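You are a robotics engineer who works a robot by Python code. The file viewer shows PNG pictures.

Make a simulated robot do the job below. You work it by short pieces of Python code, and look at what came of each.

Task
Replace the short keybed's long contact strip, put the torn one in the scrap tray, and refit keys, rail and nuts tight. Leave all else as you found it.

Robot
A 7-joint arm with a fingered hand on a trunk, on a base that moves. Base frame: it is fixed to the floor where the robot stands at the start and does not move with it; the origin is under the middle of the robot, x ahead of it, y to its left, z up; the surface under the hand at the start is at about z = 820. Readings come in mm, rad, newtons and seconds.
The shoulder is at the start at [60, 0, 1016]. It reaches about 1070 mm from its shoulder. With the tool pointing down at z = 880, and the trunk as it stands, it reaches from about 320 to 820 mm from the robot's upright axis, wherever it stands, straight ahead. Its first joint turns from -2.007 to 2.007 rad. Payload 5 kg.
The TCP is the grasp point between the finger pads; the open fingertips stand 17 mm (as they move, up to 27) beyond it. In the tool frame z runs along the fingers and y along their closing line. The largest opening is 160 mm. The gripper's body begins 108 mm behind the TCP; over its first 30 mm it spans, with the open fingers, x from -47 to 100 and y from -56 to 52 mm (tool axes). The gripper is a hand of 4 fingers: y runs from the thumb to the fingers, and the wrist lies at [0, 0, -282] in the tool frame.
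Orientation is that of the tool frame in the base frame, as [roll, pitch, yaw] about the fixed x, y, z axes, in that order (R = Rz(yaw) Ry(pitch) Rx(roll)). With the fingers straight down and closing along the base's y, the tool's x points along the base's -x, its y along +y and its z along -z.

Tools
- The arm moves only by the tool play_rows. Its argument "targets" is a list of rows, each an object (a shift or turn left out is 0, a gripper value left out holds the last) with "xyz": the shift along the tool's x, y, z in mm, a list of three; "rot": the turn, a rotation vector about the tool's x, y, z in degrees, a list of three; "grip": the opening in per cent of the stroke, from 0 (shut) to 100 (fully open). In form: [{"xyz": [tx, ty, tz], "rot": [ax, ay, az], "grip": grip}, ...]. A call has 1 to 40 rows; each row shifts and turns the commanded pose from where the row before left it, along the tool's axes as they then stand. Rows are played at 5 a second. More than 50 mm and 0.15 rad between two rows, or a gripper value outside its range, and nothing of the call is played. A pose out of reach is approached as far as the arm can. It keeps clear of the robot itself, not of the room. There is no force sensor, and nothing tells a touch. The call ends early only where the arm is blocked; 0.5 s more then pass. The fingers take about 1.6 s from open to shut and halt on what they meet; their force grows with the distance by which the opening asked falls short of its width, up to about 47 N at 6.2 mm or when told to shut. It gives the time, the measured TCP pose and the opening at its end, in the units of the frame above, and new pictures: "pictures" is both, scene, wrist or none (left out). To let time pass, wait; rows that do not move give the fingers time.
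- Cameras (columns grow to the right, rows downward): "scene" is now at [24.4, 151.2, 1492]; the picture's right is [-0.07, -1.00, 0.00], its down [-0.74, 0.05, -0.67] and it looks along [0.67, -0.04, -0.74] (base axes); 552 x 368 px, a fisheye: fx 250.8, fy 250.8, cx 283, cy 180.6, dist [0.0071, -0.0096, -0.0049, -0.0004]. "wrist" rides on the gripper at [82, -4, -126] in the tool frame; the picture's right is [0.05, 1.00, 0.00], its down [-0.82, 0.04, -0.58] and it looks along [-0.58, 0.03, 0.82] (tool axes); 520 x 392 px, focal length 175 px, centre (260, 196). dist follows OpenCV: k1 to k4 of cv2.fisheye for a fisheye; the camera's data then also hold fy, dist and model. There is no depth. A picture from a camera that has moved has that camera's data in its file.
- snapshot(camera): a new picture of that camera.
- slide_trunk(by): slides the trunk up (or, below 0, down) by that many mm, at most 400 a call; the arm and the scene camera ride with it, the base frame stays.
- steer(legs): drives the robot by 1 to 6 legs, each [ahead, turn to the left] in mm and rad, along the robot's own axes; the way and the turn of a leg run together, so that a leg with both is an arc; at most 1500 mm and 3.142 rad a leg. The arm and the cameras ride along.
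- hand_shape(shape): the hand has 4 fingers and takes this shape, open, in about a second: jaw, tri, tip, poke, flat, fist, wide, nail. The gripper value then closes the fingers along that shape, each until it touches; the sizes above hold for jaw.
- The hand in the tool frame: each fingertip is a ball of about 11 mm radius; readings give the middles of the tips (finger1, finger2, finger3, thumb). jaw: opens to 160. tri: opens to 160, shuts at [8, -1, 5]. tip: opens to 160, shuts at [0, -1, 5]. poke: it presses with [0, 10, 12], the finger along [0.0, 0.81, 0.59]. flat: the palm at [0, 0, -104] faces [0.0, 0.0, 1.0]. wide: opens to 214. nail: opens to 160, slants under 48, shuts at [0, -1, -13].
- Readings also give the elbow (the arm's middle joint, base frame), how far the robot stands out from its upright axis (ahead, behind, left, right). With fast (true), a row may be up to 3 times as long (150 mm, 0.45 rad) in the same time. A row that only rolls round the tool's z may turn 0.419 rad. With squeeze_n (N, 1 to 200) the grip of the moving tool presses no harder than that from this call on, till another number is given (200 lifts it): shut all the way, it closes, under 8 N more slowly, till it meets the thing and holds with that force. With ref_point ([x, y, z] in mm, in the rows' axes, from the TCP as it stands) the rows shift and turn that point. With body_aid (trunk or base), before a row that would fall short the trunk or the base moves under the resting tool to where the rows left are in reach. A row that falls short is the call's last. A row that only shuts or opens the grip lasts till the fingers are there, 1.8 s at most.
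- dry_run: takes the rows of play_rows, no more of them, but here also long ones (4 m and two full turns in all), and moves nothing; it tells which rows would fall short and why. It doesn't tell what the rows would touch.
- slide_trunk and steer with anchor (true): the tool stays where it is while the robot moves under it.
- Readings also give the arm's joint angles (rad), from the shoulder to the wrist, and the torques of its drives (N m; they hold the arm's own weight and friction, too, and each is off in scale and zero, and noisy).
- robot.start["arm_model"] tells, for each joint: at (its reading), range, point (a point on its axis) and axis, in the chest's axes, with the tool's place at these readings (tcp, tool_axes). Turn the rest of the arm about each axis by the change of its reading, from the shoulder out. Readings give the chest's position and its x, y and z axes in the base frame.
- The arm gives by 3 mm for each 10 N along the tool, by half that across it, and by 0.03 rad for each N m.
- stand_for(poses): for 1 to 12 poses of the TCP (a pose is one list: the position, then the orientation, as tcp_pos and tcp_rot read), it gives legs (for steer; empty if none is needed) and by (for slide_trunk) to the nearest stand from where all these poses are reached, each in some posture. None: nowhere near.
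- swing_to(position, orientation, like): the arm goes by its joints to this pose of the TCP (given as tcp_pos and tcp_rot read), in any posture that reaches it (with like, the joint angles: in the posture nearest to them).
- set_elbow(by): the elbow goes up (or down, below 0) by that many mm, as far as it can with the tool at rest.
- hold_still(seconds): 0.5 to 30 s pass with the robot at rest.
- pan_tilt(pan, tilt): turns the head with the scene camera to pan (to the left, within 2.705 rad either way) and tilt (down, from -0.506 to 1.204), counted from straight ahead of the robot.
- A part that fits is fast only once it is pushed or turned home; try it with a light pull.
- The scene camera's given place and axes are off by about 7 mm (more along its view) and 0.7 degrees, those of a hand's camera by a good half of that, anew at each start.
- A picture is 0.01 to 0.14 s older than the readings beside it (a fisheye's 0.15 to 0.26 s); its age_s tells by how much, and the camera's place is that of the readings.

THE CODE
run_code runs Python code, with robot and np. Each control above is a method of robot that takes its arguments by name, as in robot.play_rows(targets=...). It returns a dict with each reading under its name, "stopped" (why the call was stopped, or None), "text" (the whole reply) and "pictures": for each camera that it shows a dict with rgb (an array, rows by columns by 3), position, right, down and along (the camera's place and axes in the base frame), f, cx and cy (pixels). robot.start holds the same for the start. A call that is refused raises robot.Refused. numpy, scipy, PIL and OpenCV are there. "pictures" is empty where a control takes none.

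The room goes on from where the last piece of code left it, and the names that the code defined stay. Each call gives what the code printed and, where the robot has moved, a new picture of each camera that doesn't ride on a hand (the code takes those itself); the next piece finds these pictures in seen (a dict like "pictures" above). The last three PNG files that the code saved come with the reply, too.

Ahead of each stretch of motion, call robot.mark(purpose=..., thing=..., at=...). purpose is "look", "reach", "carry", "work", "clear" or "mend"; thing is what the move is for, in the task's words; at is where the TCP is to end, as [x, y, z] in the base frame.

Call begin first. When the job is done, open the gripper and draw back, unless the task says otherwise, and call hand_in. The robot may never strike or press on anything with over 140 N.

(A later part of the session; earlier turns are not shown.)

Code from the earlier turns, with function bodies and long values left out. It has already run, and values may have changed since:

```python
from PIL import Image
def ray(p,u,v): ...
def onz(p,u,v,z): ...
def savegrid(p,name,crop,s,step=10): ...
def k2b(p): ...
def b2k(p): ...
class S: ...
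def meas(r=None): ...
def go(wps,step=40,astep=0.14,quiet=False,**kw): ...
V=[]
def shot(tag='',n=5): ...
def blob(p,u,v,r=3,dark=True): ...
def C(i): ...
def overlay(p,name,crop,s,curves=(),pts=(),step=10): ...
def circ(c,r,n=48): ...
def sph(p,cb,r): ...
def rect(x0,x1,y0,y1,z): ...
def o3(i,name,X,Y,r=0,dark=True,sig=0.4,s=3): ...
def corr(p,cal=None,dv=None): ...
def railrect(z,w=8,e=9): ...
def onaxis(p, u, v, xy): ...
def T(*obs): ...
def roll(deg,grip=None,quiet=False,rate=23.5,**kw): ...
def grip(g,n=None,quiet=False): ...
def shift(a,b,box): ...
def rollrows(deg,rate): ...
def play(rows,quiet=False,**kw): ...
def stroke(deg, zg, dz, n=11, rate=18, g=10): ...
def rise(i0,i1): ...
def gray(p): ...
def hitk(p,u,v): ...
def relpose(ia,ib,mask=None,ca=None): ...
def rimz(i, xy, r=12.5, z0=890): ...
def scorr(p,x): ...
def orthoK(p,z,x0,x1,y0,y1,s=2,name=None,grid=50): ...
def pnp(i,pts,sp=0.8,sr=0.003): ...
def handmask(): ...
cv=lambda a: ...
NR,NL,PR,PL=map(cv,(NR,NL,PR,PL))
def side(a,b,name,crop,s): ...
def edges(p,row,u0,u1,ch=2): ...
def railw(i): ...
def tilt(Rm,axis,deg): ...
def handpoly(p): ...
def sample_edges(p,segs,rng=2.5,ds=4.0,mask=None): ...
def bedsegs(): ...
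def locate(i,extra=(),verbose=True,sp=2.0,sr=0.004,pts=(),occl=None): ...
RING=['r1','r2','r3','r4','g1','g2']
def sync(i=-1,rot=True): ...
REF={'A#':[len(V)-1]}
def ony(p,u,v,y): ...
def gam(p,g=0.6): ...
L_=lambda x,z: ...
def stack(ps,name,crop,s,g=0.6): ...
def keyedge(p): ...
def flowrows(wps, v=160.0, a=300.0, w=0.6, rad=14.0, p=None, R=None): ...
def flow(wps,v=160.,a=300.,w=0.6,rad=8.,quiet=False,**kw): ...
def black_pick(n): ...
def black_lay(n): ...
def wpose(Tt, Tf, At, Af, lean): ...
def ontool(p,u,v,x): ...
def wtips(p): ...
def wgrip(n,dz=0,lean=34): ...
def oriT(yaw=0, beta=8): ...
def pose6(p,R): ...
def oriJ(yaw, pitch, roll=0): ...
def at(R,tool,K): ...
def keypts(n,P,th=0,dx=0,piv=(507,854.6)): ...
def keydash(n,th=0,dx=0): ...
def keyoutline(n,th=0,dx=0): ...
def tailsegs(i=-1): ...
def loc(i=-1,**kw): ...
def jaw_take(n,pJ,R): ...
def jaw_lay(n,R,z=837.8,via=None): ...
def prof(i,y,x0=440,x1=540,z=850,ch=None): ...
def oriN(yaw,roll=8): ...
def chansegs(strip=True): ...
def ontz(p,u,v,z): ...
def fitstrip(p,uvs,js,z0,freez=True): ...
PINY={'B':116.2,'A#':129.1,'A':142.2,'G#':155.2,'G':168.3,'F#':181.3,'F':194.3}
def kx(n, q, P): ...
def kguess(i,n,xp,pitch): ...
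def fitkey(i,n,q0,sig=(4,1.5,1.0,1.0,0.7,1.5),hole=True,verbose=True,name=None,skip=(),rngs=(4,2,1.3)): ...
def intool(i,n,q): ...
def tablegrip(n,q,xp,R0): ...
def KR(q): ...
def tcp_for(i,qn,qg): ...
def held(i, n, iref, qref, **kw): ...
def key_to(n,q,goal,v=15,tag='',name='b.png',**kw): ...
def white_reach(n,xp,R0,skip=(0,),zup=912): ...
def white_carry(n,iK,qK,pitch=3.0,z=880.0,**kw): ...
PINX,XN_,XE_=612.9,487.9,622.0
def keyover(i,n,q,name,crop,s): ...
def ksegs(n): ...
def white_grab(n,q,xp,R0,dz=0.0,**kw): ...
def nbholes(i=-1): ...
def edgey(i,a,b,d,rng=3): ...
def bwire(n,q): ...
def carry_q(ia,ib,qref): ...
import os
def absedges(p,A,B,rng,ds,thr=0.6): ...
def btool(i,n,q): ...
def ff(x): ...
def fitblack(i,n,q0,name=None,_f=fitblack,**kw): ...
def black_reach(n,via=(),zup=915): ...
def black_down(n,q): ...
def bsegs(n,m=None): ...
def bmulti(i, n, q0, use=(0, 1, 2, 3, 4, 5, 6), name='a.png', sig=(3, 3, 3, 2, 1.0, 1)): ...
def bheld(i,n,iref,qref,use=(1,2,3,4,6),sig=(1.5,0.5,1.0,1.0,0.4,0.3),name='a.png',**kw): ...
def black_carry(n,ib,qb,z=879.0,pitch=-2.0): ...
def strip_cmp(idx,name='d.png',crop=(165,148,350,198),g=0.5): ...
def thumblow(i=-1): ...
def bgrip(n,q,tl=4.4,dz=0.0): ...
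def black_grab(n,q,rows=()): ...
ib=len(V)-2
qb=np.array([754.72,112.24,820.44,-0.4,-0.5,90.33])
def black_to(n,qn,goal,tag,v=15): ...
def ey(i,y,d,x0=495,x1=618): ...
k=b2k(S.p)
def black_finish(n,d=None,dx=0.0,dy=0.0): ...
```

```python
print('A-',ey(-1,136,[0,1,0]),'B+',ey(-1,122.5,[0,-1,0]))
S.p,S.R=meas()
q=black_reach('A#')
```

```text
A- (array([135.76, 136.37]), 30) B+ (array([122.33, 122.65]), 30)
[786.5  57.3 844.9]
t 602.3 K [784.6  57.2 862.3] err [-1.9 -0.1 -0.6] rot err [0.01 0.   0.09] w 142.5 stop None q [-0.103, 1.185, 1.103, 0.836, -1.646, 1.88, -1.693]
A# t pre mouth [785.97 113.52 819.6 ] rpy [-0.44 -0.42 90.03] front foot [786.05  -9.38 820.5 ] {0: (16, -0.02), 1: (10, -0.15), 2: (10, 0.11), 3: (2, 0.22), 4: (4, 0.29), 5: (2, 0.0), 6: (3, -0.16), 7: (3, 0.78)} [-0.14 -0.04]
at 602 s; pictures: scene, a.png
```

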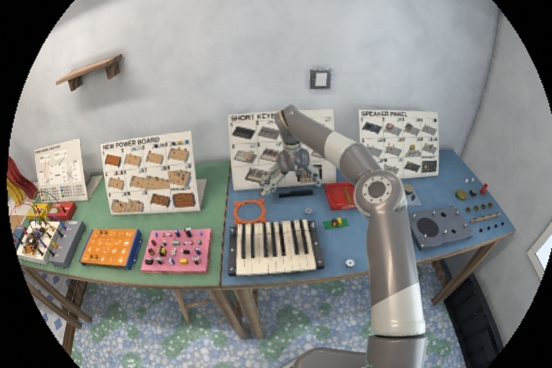

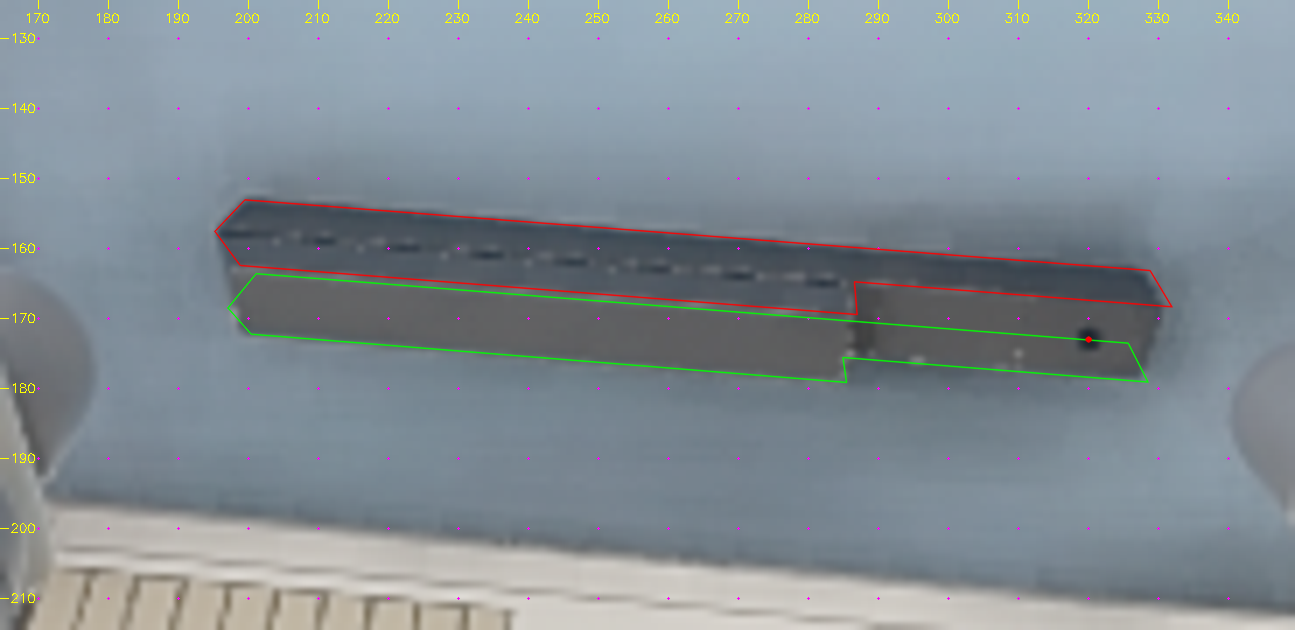

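```python
q=black_down('A#',q); h,f,_=btool(-1,'A#',q)
if abs(h[0])<1.1 and abs(f[0])<1.1 and h[2]<8.4:
    qb_=black_grab('A#',q)
else: print('not centred')
```

```text
[786.2  59.4 843.5]
t 603.5 K [786.9  59.  843.3] err [ 0.7 -0.4 -0.2] rot err [0.01 0.   0.18] w 142.5 stop None q [-0.108, 1.21, 1.096, 0.838, -1.641, 1.847, -1.672]
A# t open mouth [786.05 112.03 819.8 ] rpy [-0.43 -0.1  90.23] front foot [786.55 -10.87 820.02] {0: (16, -0.03), 1: (10, -0.14), 2: (10, 0.08), 3: (2, 0.13), 4: (4, 0.37), 5: (2, 0.03), 6: (3, 0.13), 7: (3, 0.53)} [-0.37 -0.02]
[ 0.68 53.77  7.41] [  0.87 -68.79  16.59] [  0.94 -64.3    5.53] [[29.4, 124.5, -14.8], [-0.3, 81.7, 7.1], [-30.0, 123.9, -15.5], [-0.1, -84.9, 5.4]]
t 605.5 K [786.9  59.  843.5] err [ 0.7 -0.4  0. ] rot err [0.01 0.   0.18] w 130.4 stop None q [-0.108, 1.21, 1.098, 0.838, -1.641, 1.847, -1.672]
[[30.8, 99.7, 3.8], [-0.4, 71.4, 7.7], [-30.3, 100.3, 3.0], [-0.2, -75.1, 4.4]]
A# t grip mouth [785.63 112.82 820.85] rpy [-0.7  -0.2  90.47] front foot [786.63 -10.07 821.29] {0: (16, -0.02), 1: (10, -0.14), 2: (9, 0.05), 3: (4, 0.64), 4: (4, 0.25), 5: (2, 0.03), 6: (3, 0.16)} [-0.03 -0.05]
[ 1.16 54.52  6.5 ] [  0.83 -68.05  15.47] [  0.98 -63.55   4.41]
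t 607.1 K [786.4  58.6 871.7] err [ 0.1 -0.8  2.2] rot err [0.13 0.06 0.12] w 130.7 stop None q [-0.127, 1.176, 1.077, 0.799, -1.625, 1.894, -1.717]
A# t up mouth [785.1  112.29 849.31] rpy [ 0.08  0.29 90.37] front foot [785.9  -10.61 848.69] {0: (16, -0.05), 1: (10, -0.06), 2: (6, -0.15), 3: (4, 0.62), 4: (4, -0.35), 5: (2, 0.0), 6: (3, 0.31)} [-0.07  0.15]
[ 0.99 54.27  6.36] [  0.74 -68.24  16.14] [  0.75 -63.8    5.05] [[30.8, 99.7, 3.8], [-0.4, 71.4, 7.7], [-30.3, 100.3, 3.0], [-0.2, -75.1, 4.4]]
at 607 s; pictures: scene, a.png, d.png
```

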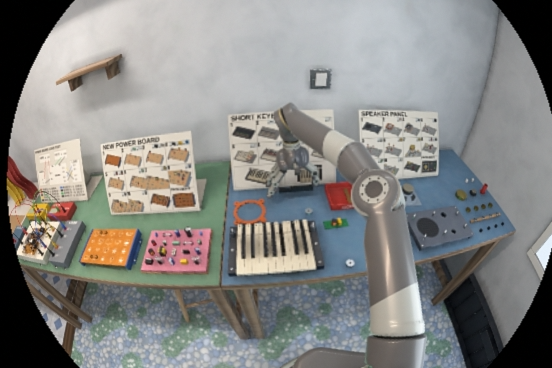

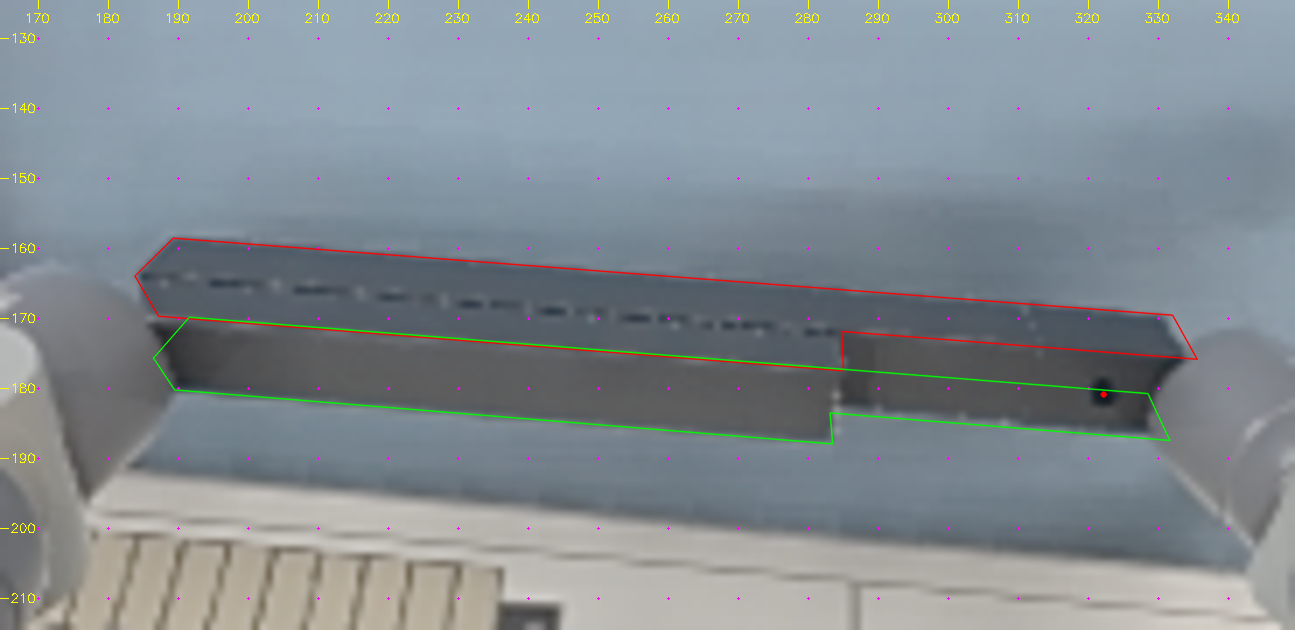

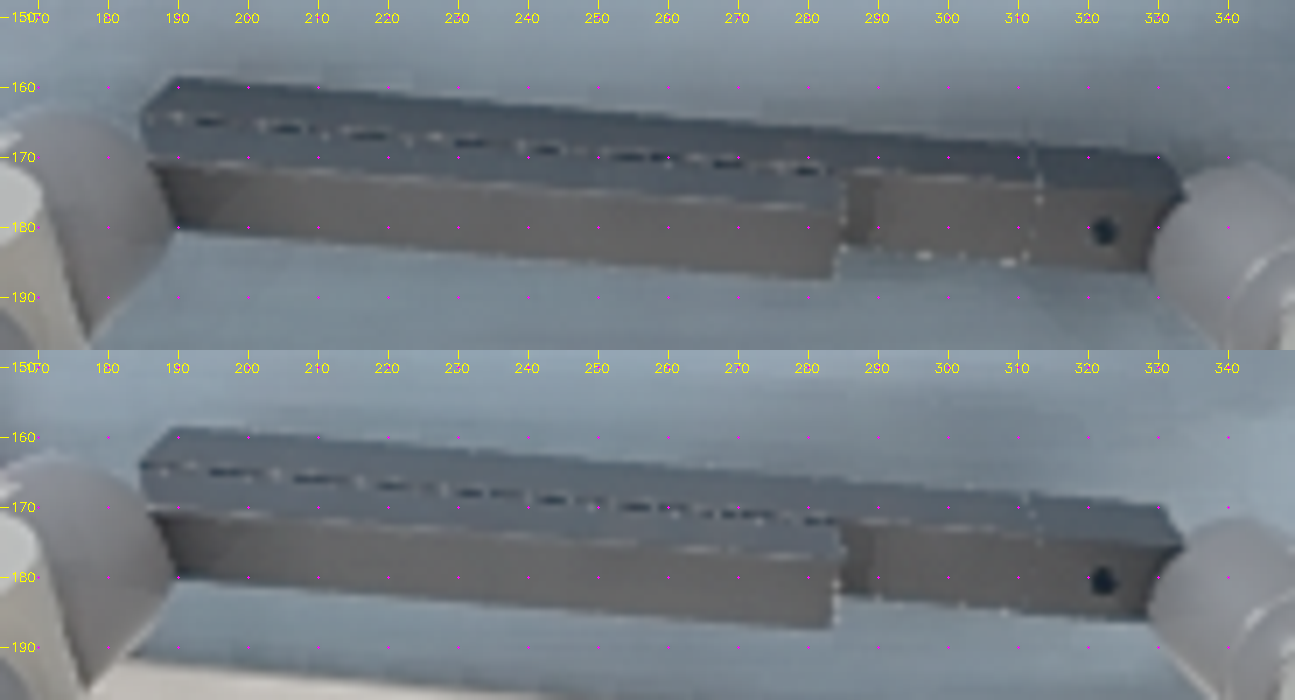

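```python
ib=len(V)-1; qb=qb_.copy(); qb[3]=-0.2; qb[4]=0.1
q,q0=black_carry('A#',ib,qb,z=878.0,pitch=-0.8); strip_cmp((ib,-1)); print(S.last['fingertips'])
```

```text
[559.8 127.8 901.2]
t 615.4 K [560.8 128.4 897.9] err [ 1.   0.6 -3.3] rot err [-0.26 -0.1  -0.33] w 130.7 stop None q [0.281, 0.986, 1.454, 1.703, -1.457, 1.744, 0.449]
A# hover 142 4 res 0.2 tcp [559.72 128.   898.88] d [-1.12 -0.43  0.98] [0.19 0.   0.3 ]
A# hover mouth [614.19 129.43 875.72] rpy [ 2.36 -0.21 -0.27] front foot [491.29 130.02 876.18] {1: (10, -0.06), 2: (9, 0.02), 3: (4, 0.39), 4: (4, -0.31), 6: (3, 0.13)} [-0.07  0.06]
   rigid [613.11 128.92 875.74  -0.07  -0.71  -0.03] front [490.22 129.   877.26] hole px [322.17 180.64] [323.33 180.75]
[[29.8, 93.8, 3.3], [-0.5, 72.5, 6.9], [-30.3, 100.3, 3.0], [-0.9, -73.9, 4.6]]
at 615 s; pictures: scene, a.png, d.png
```

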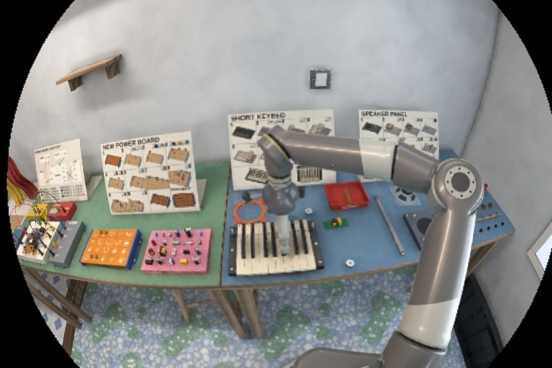

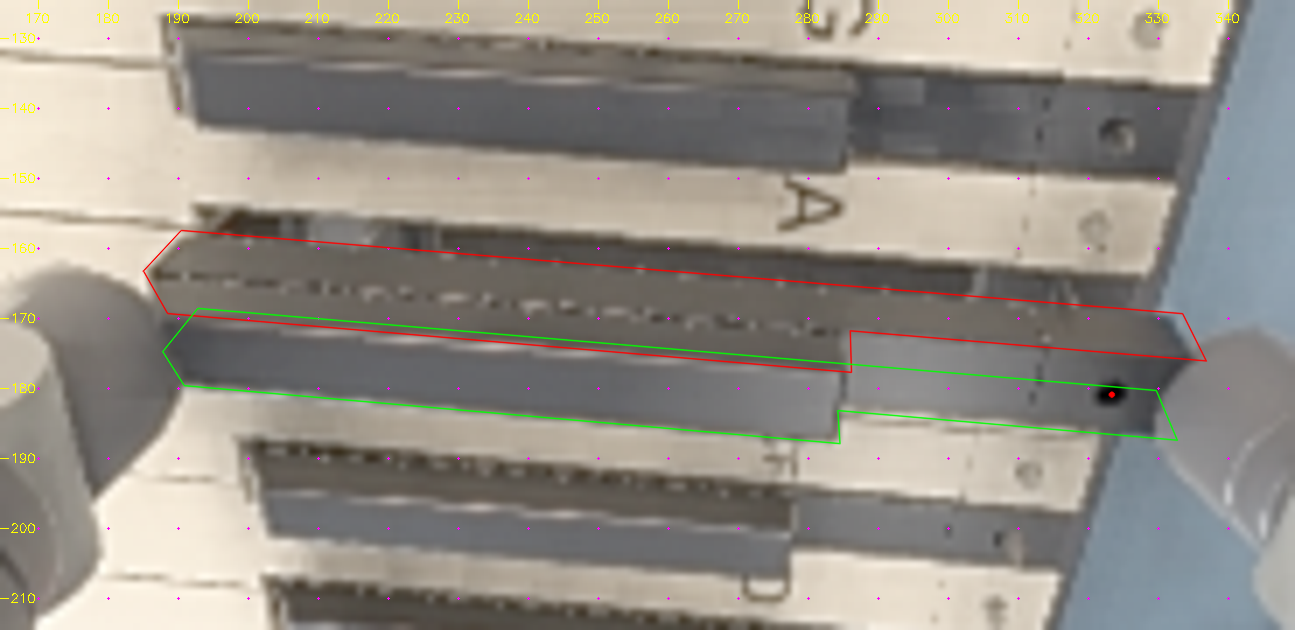

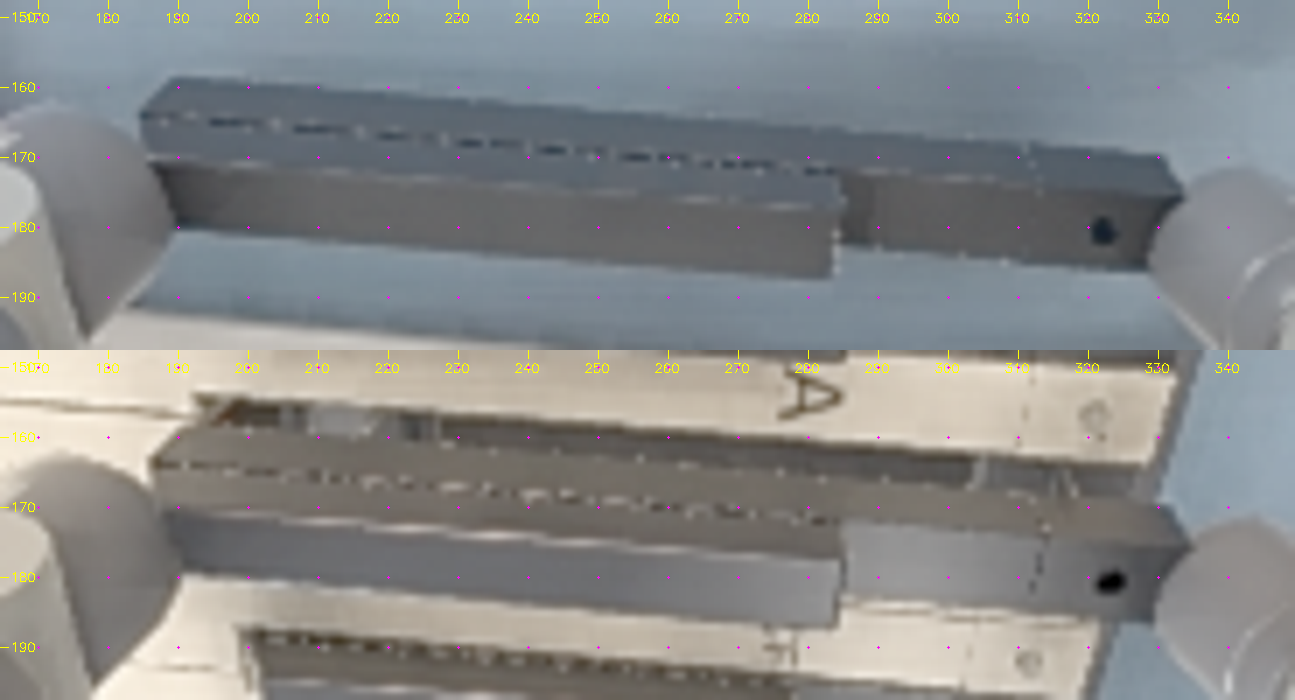

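```python
robot.mark(purpose='work',thing='black key A#',at=list(k2b([559,128,879])))
ib=len(V)-1; qb=q0.copy(); qb[0]+=1.05; qb[4]+=0.25
sync(-1,rot=True); k=b2k(S.p)
go([dict(p=k+[-0.9,-0.1,-1.0],R=tilt(S.R,[0,0,1],0.12)),dict(p=k+[-0.9,-0.1,-7.5],step=1.7)])
shot('A# pin',6); locate(-1,pts=RING); q,q0=bheld(-1,'A#',ib,qb,use=(0,1,2,3,4,6),name=None); strip_cmp((-2,-1)); print(thumblow(),S.last['fingertips'])
```

```text
t 616.8 K [558.2 127.5 891.7] err [-0.7 -0.4  0.3] rot err [-0.19 -0.   -0.42] w 130.6 stop None q [0.284, 1.005, 1.459, 1.717, -1.478, 1.74, 0.463]
A# pin 165 4 res 0.2 tcp [558.27 127.34 891.33] d [ 0.11 -0.15 -0.37] [0.12 0.04 0.09]
A# pin mouth [612.73 128.01 867.58] rpy [ 1.61 -0.17 -0.39] front foot [489.83 128.84 867.95] {0: (8, -0.04), 1: (10, 0.0), 2: (9, -0.03), 3: (4, 0.38), 4: (4, -0.17), 6: (3, 0.03)} [-0.01 -0.  ]
   rigid [612.7  128.04 868.15  -0.13  -0.5   -0.24] front [489.8  128.56 869.21] hole px [323.33 180.75] [323.05 180.87]
881.3400300961239 [[29.8, 93.8, 3.3], [-0.5, 72.5, 6.9], [-30.3, 100.3, 3.0], [-0.9, -73.9, 4.6]]
at 617 s; pictures: scene, d.png
```

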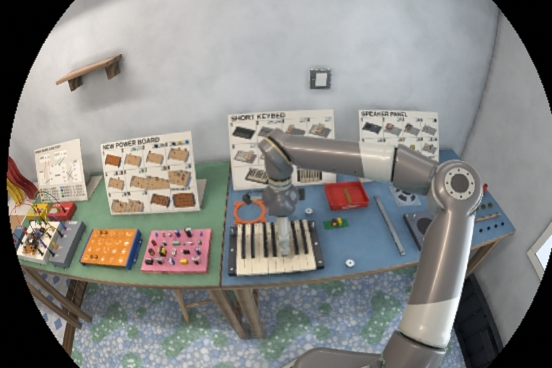

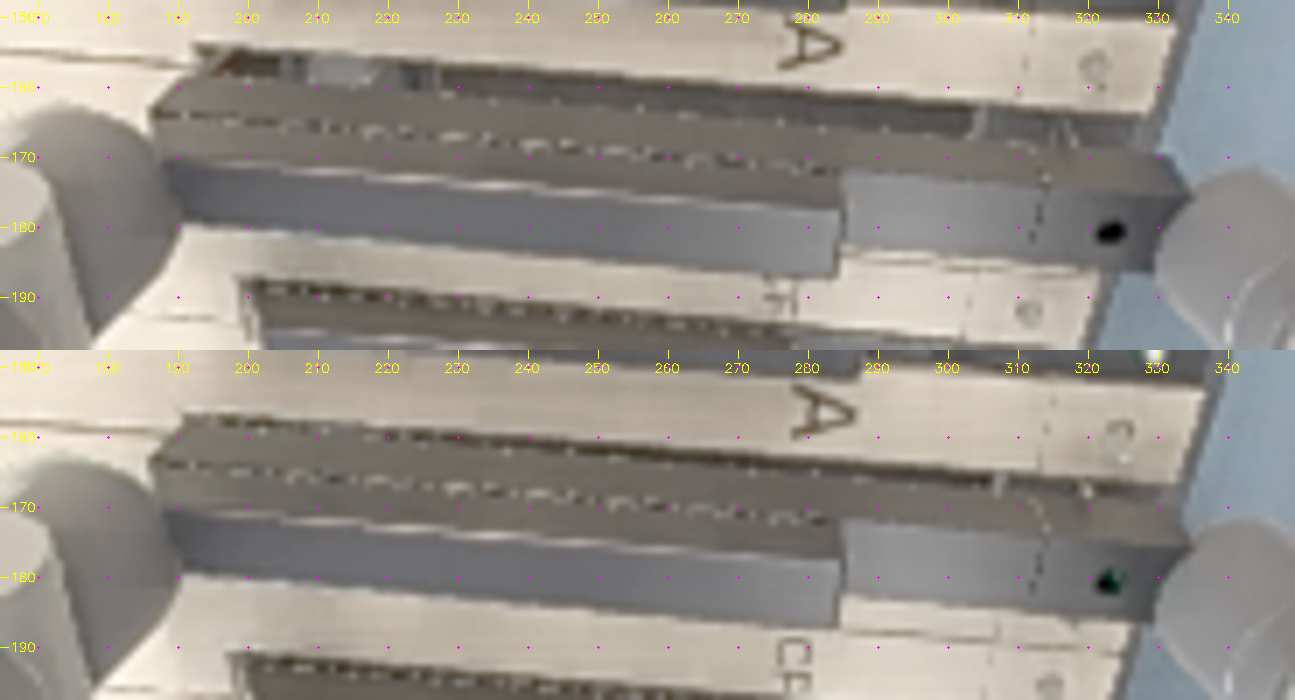

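```python
k=b2k(S.p)
go([dict(p=k+[0.3,0.45,0],R=tilt(S.R,[0,0,1],0.45)),dict(p=k+[0.3,0.45,-5.5],step=1.2)])
shot('A# in',6); locate(-1,pts=RING); q,q0=bheld(-1,'A#',ib,qb,name=None); strip_cmp((-2,-1)); print(thumblow(),S.last['fingertips'])
```

```text
t 618.2 K [559.7 128.7 887.2] err [0.6 0.4 1.3] rot err [-0.13 -0.06 -0.3 ] w 130.6 stop None q [0.279, 1.011, 1.452, 1.719, -1.48, 1.731, 0.461]
A# in 162 4 res 0.23 tcp [558.99 128.19 886.27] d [-0.69 -0.55 -0.93] [ 0.25  0.1  -0.04]
A# in mouth [613.48 129.51 863.35] rpy [ 1.28  0.   -0.  ] front foot [490.58 129.51 863.35] {1: (10, -0.03), 2: (9, 0.02), 3: (4, 0.44), 4: (4, -0.19), 6: (3, 0.16)} [-0.05 -0.07]
   rigid [613.42 129.39 863.09   0.05  -0.5    0.2 ] front [490.52 128.96 864.15] hole px [323.33 180.75] [323.33 181.17]
876.2739739866522 [[29.8, 93.8, 3.3], [-0.5, 72.5, 6.9], [-30.3, 100.3, 3.0], [-0.9, -73.9, 4.6]]
at 618 s; pictures: scene, d.png
```

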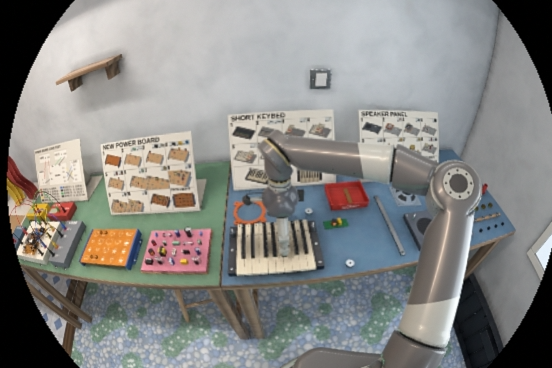

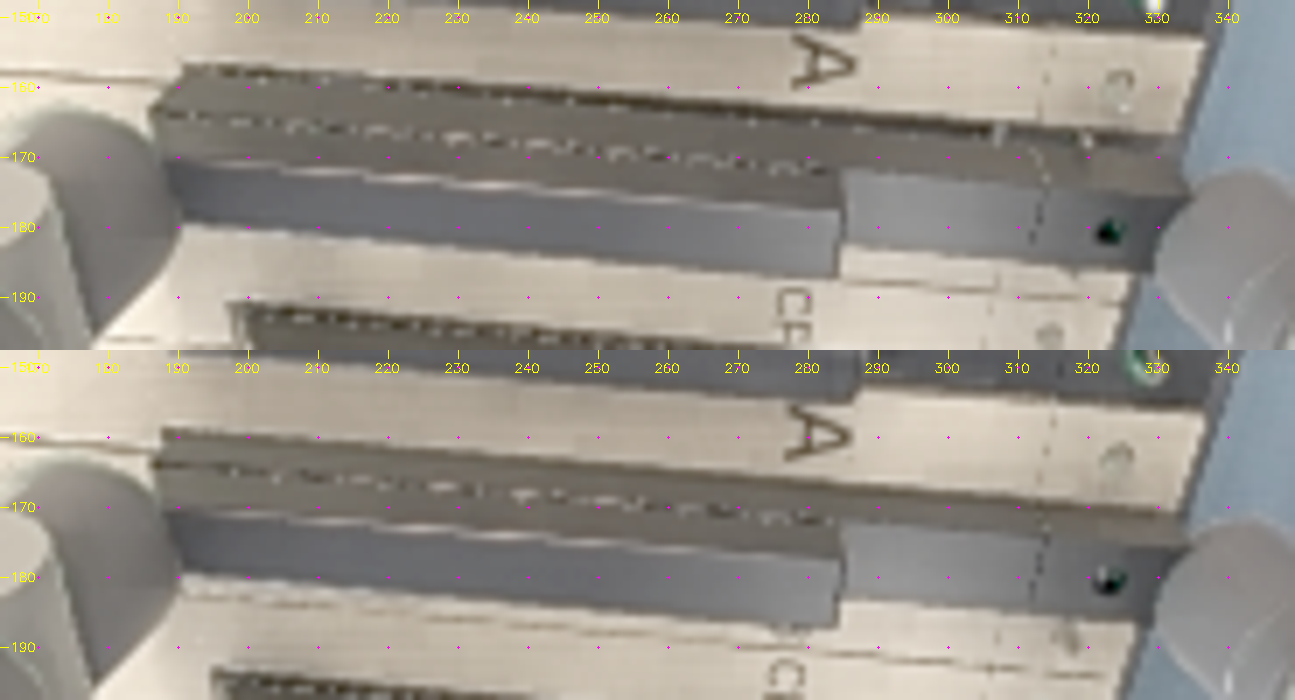

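```python
black_finish('A#',7.0,dx=-0.2,dy=-0.1)
Image.fromarray(gam(V[-1],0.7)['rgb']).resize((1040,784),Image.BICUBIC).save('b.png')
Image.fromarray(np.vstack([np.hstack([V[i]['rgb'],V[j]['rgb']]) for i,j in ((35,36),(38,41),(43,44))])).save('c.png')
for i in range(33,45): print(i,V[i]['tag'],b2k(C(i)['tp']).round(1),V[i]['tips'].tolist())
```

```text
t 619.5 K [559.  127.8 881. ] err [ 0.1 -0.4  2.1] rot err [-0.19 -0.01  0.11] w 130.6 stop None q [0.278, 1.019, 1.443, 1.724, -1.485, 1.717, 0.464]
A# fitted 168 3 res 0.21 tcp [559.65 128.01 878.93] d [ 0.56  0.01 -1.97] [ 0.2   0.27 -0.03]
A# fitted mouth [613.07 128.82 854.66] rpy [-0.    0.12  0.1 ] front foot [490.17 128.6  854.42] {1: (10, 0.15), 2: (10, -0.13), 3: (4, -0.15), 6: (3, 0.17), 7: (3, -0.16)} 
33 side [454.1 -72.7 839.7] [[30.6, 124.8, -14.6], [-0.1, 28.5, 7.0], [-29.7, 119.1, -9.7], [0.1, -30.9, 3.6]]
34 nail [593.3 110.3 923.1] [[30.1, 119.3, -11.4], [-1.1, 24.0, -12.4], [-30.2, 124.1, -13.7], [-0.7, -28.9, -12.1]]
35 rail open [592.6 110.8 869.8] [[30.2, 122.5, -12.2], [-1.1, 24.0, -12.4], [-30.4, 122.6, -13.9], [0.3, -28.1, -13.9]]
36 rail grip [593.  110.6 869.4] [[29.8, 113.2, -5.7], [0.0, 12.9, -12.3], [-29.8, 110.0, -3.0], [0.3, -18.1, -14.2]]
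37 rail lift [593.9 109.  874.2] [[29.3, 95.7, 4.2], [-0.3, 13.3, -11.0], [-30.2, 101.3, 1.9], [0.3, -18.1, -14.2]]
38 rail lift2 [594.3 108.7 879.4] [[30.2, 95.1, 5.1], [-0.3, 13.3, -11.0], [-30.7, 100.7, 3.0], [-0.9, -17.9, -13.5]]
39 rail sq [594.6 108.7 879.6] [[30.1, 94.6, 4.1], [-0.3, 13.3, -11.0], [-30.0, 96.0, 3.7], [-0.9, -17.9, -13.5]]
40 rail lift3 [595.4 109.3 883.6] [[30.1, 94.6, 4.1], [-0.3, 13.3, -11.0], [-29.7, 95.3, 3.7], [-0.9, -17.9, -13.5]]
41 rail lift4 [593.6 109.4 889.6] [[30.4, 93.9, 4.2], [-0.3, 13.3, -11.0], [-29.6, 93.4, 3.4], [-0.9, -17.9, -13.5]]
42 rail over table [ 641.1 -260.9  840.9] [[30.4, 93.9, 4.2], [0.4, 12.0, -11.2], [-29.6, 93.4, 3.4], [-0.9, -17.9, -13.5]]
43 rail down [ 642.6 -262.   825.8] [[30.4, 93.9, 4.2], [0.0, 13.4, -8.3], [-29.6, 93.4, 3.4], [0.0, -16.3, -13.3]]
44 rail rel [ 642.3 -261.7  823.3] [[30.0, 121.9, -11.8], [0.3, 26.1, -11.3], [-30.1, 124.1, -13.8], [0.1, -28.4, -14.1]]
at 621 s; pictures: scene, d.png, b.png, c.png
```

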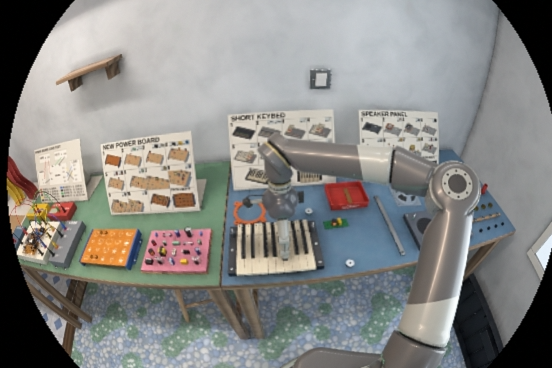

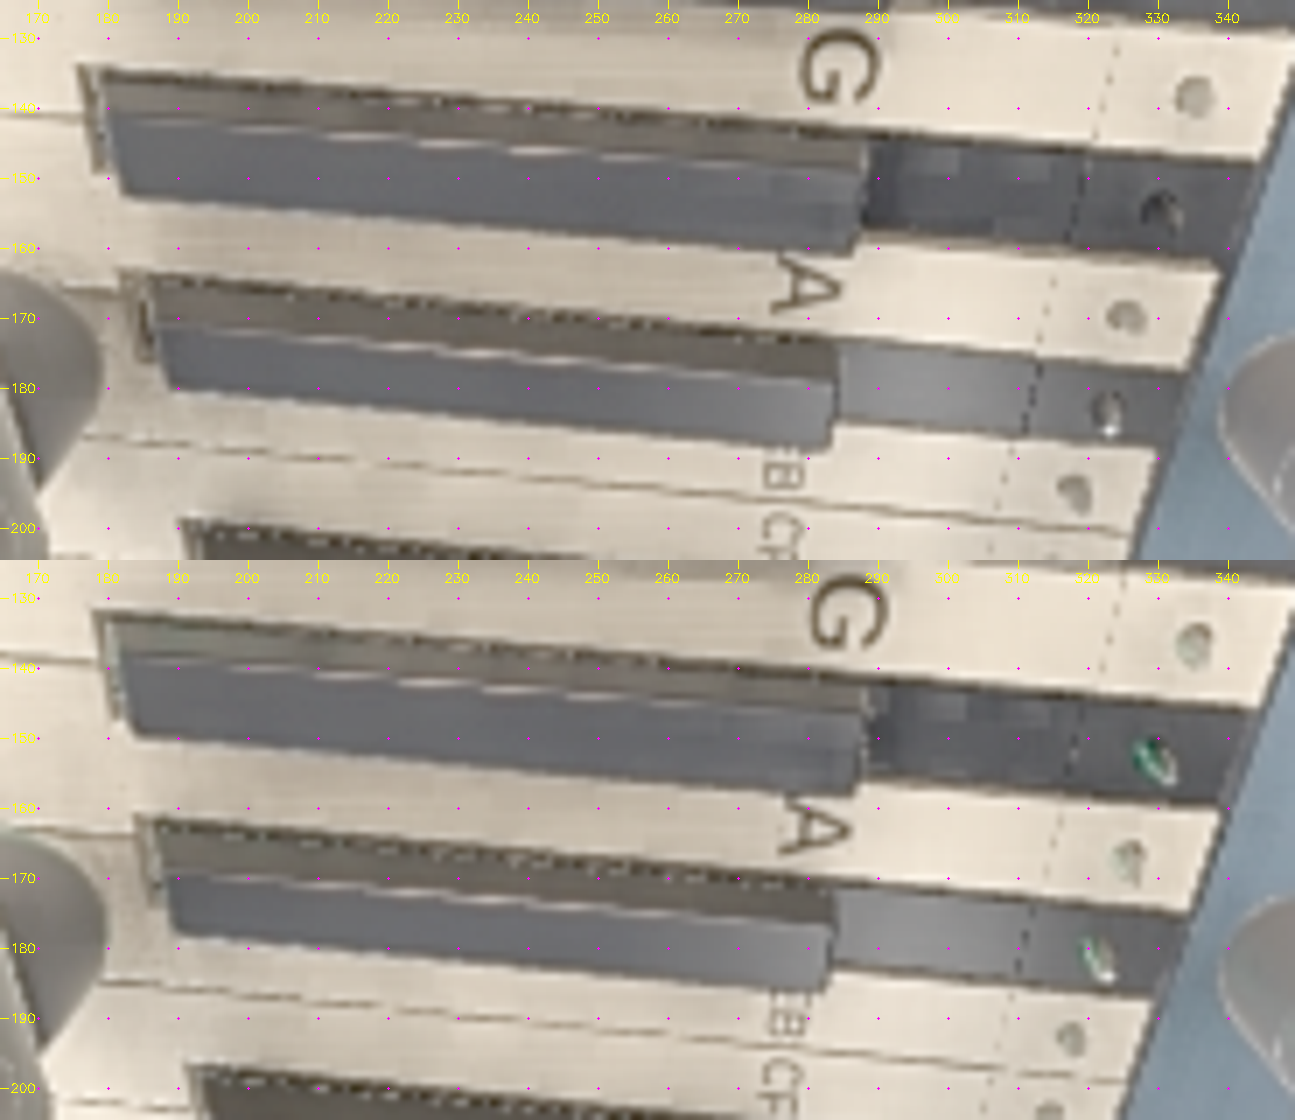

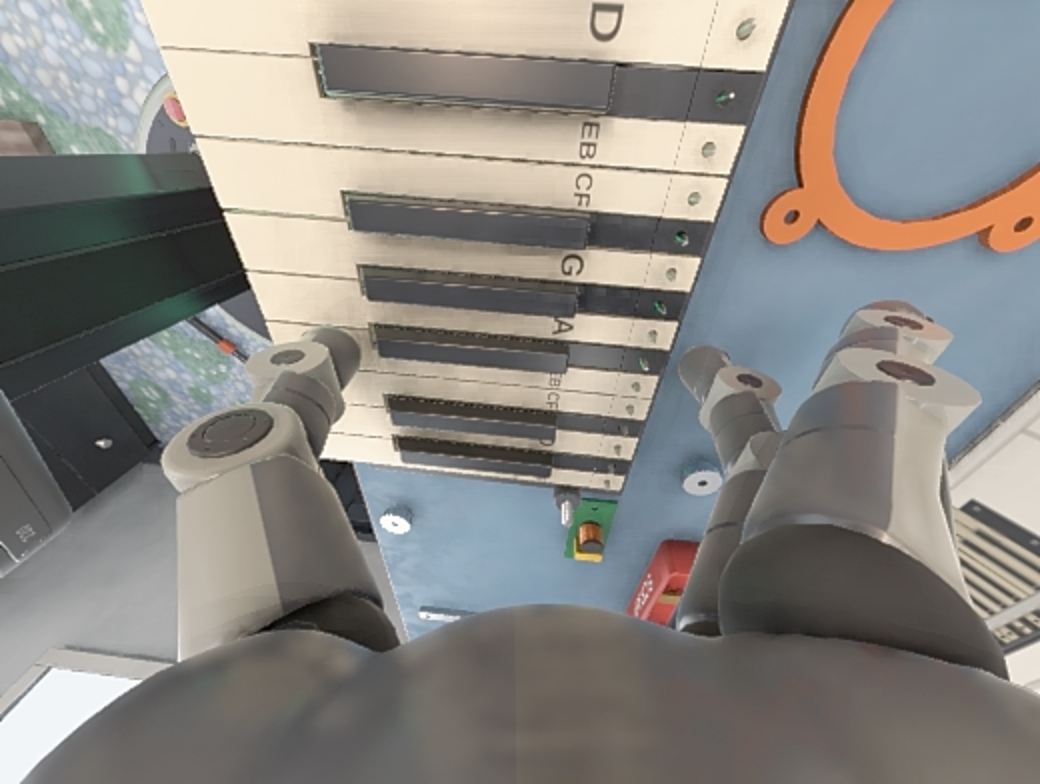

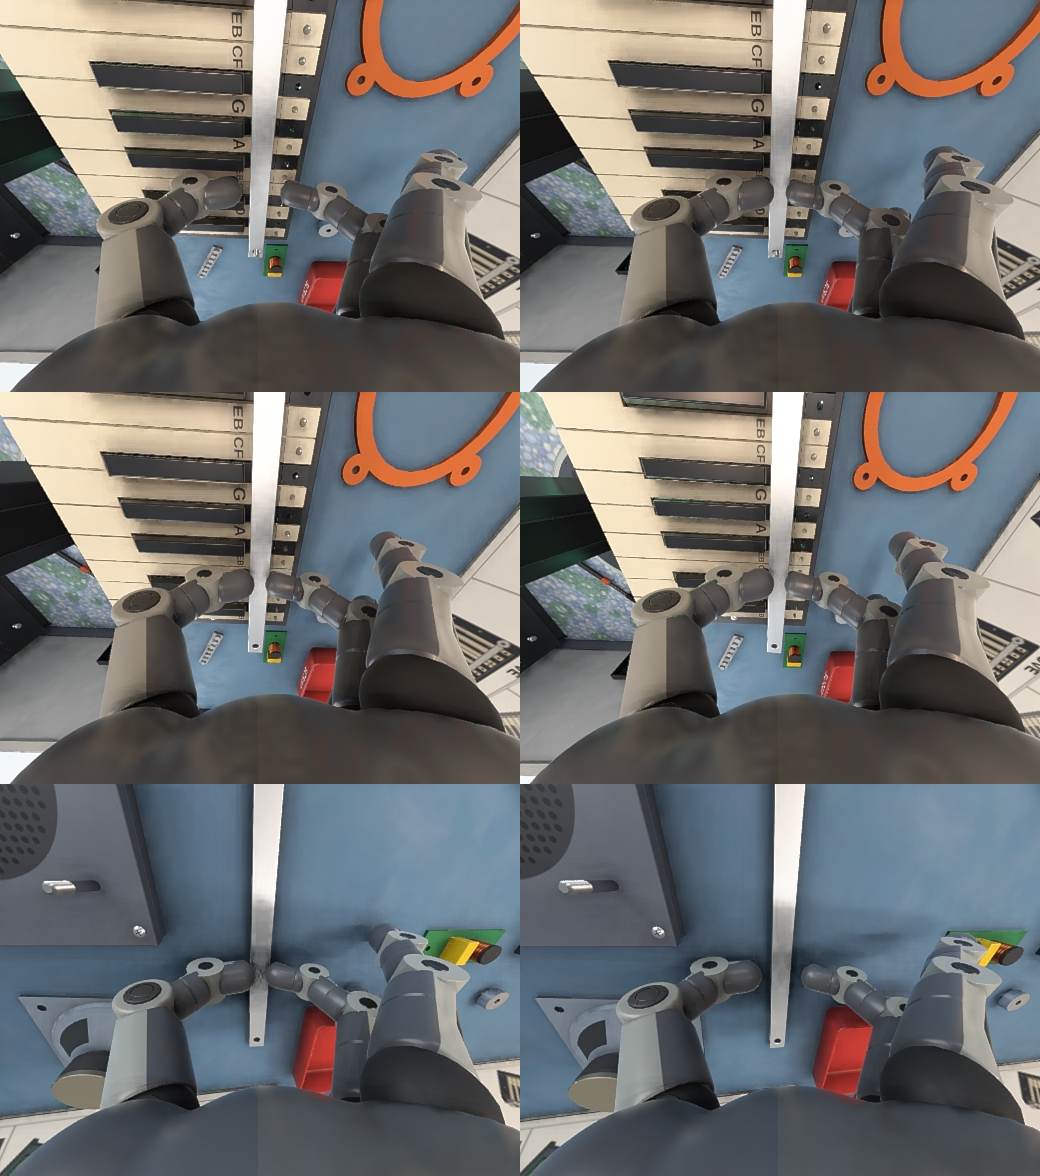

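```python
tags={V[i]['tag']:i for i in range(len(V))}
for i in (142,143,144): print(V[i]['tag'],b2k(V[i]['tp']).round(1),V[i]['tips'][[1,3]].tolist())
ims=[]
for i,c in ((tags['B fitted'],(145,155,185,195)),(tags['B fitted'],(405,160,445,200)),(77,(305,5,345,45)),(tags['A t pre'],(267,213,307,253)),(122,(10,5,50,45)),(35,(236,228,276,268))):
    savegrid(gam(V[i],0.8),'t.png',c,10); ims.append(np.array(Image.open('t.png')))
Image.fromarray(np.vstack([np.hstack(ims[:3]),np.hstack(ims[3:])])).save('a.png'); os.remove('t.png')
for t,uv in (('A t pre',(287.3,233.6)),('F t pre',(287.8,243.0)),('F t up',(287.6,246.6)),('rail rel',(257.5,256.5)),('G down',(30,25))):
    i=tags[t]; p=C(i); u=blob(p,*uv,4 if t!='G down' else 10); print(t,np.round(u,1),b2k(onz(p,*u,826.3)).round(1))
```

```text
new pre [515.8 -74.5 840.6] [[0.1, 18.8, -12.1], [0.1, -21.9, -13.5]]
new open [515.9 -74.1 821.7] [[0.1, 18.8, -12.1], [0.1, -21.9, -13.5]]
new up [515.8 -74.7 836.6] [[-0.2, 14.1, -11.5], [-0.2, -17.8, -14.2]]
A t pre [287.  233.3] [ 729.5 -262.6  826.3]
F t pre [287.9 243.3] [ 461.5 -265.7  826.3]
F t up [287.5 246.8] [ 459.8 -265.6  826.3]
rail rel [257.2 256.3] [ 729.7 -261.7  826.3]
G down [30.5 25.3] [ 464.4 -267.2  826.3]
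at 621 s; pictures: a.png
```

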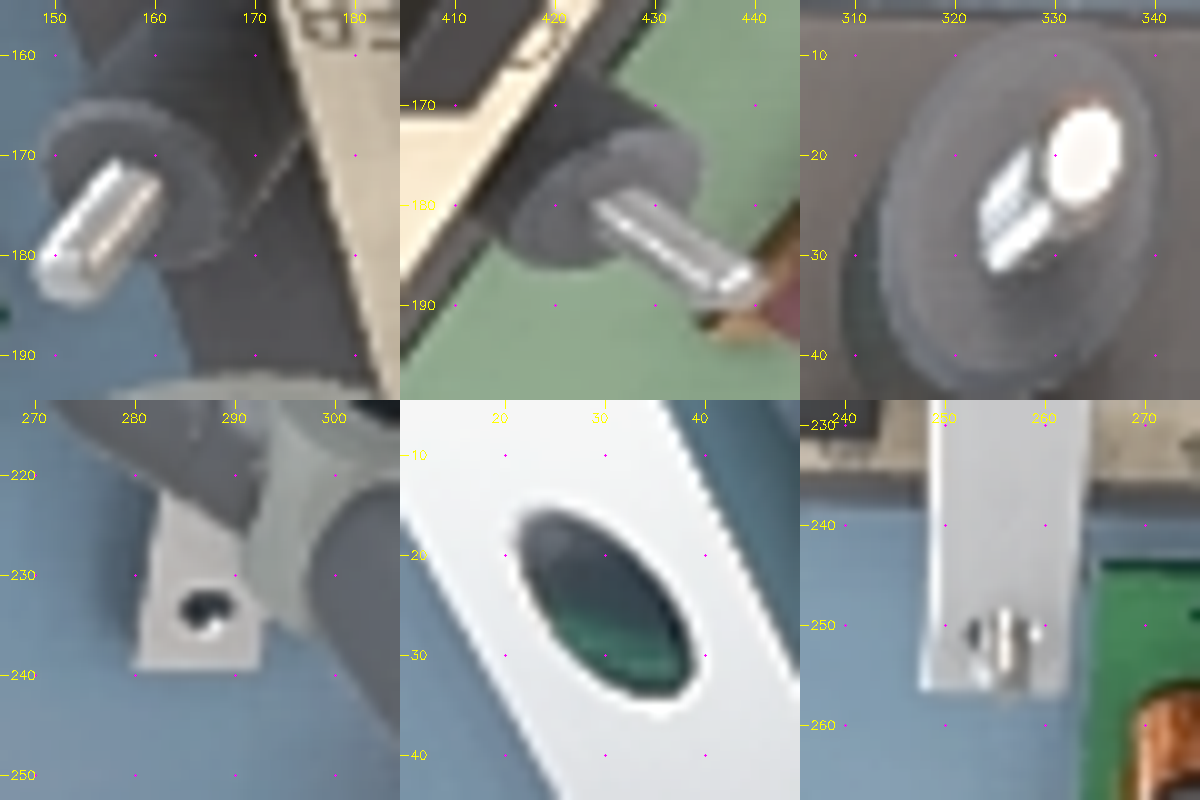

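```python
print(NR,NL)
i=tags['B fitted']; p=C(i)
print('R spacer',onaxis(p,158.3,173,NR[:2]),'R top',onaxis(p,152,182,NR[:2]))
print('L spacer',onaxis(p,425,179.5,NL[:2]),'L top',onaxis(p,438.3,188,NL[:2]))
p=C(77); print('L spacer',onaxis(p,326.5,25.5,NL[:2]),'L top',onaxis(p,333.1,20,NL[:2]))
def tri(obs):
    A=np.zeros((3,3));b=np.zeros(3)
    for i,u,v in obs:
        p=C(i); d=ray(p,u,v); M=np.eye(3)-np.outer(d,d); A+=M; b+=M@p['position']
    return b2k(np.linalg.solve(A,b))
print('L top tri',tri([(i,438.3,188),(77,333.1,20)]),'L spacer tri',tri([(i,425,179.5),(77,326.5,25.5)]))
print('near hole',tri([(122,30.3,24.9),(tags['F t pre'],287.9,243.3)]))
savegrid(gam(V[tags['B t pre']],0.8),'a.png',(0,0,200,230),5)
savegrid(gam(V[tags['G t up']],0.8),'b.png',(0,0,200,230),5)
```

```text
[592.94  24.44] [592.72 286.34]
R spacer [593.08  24.59 867.46] R top [593.38  24.91 881.54]
L spacer [593.91 285.75 866.29] L top [593.34 286.04 881.71]
L spacer [593.01 286.04 867.7 ] L top [593.29 285.74 884.36]
L top tri [593.66 286.29 881.5 ] L spacer tri [593.66 286.14 866.06]
near hole [ 464.51 -264.88  828.81]
at 621 s; pictures: a.png, b.png
```

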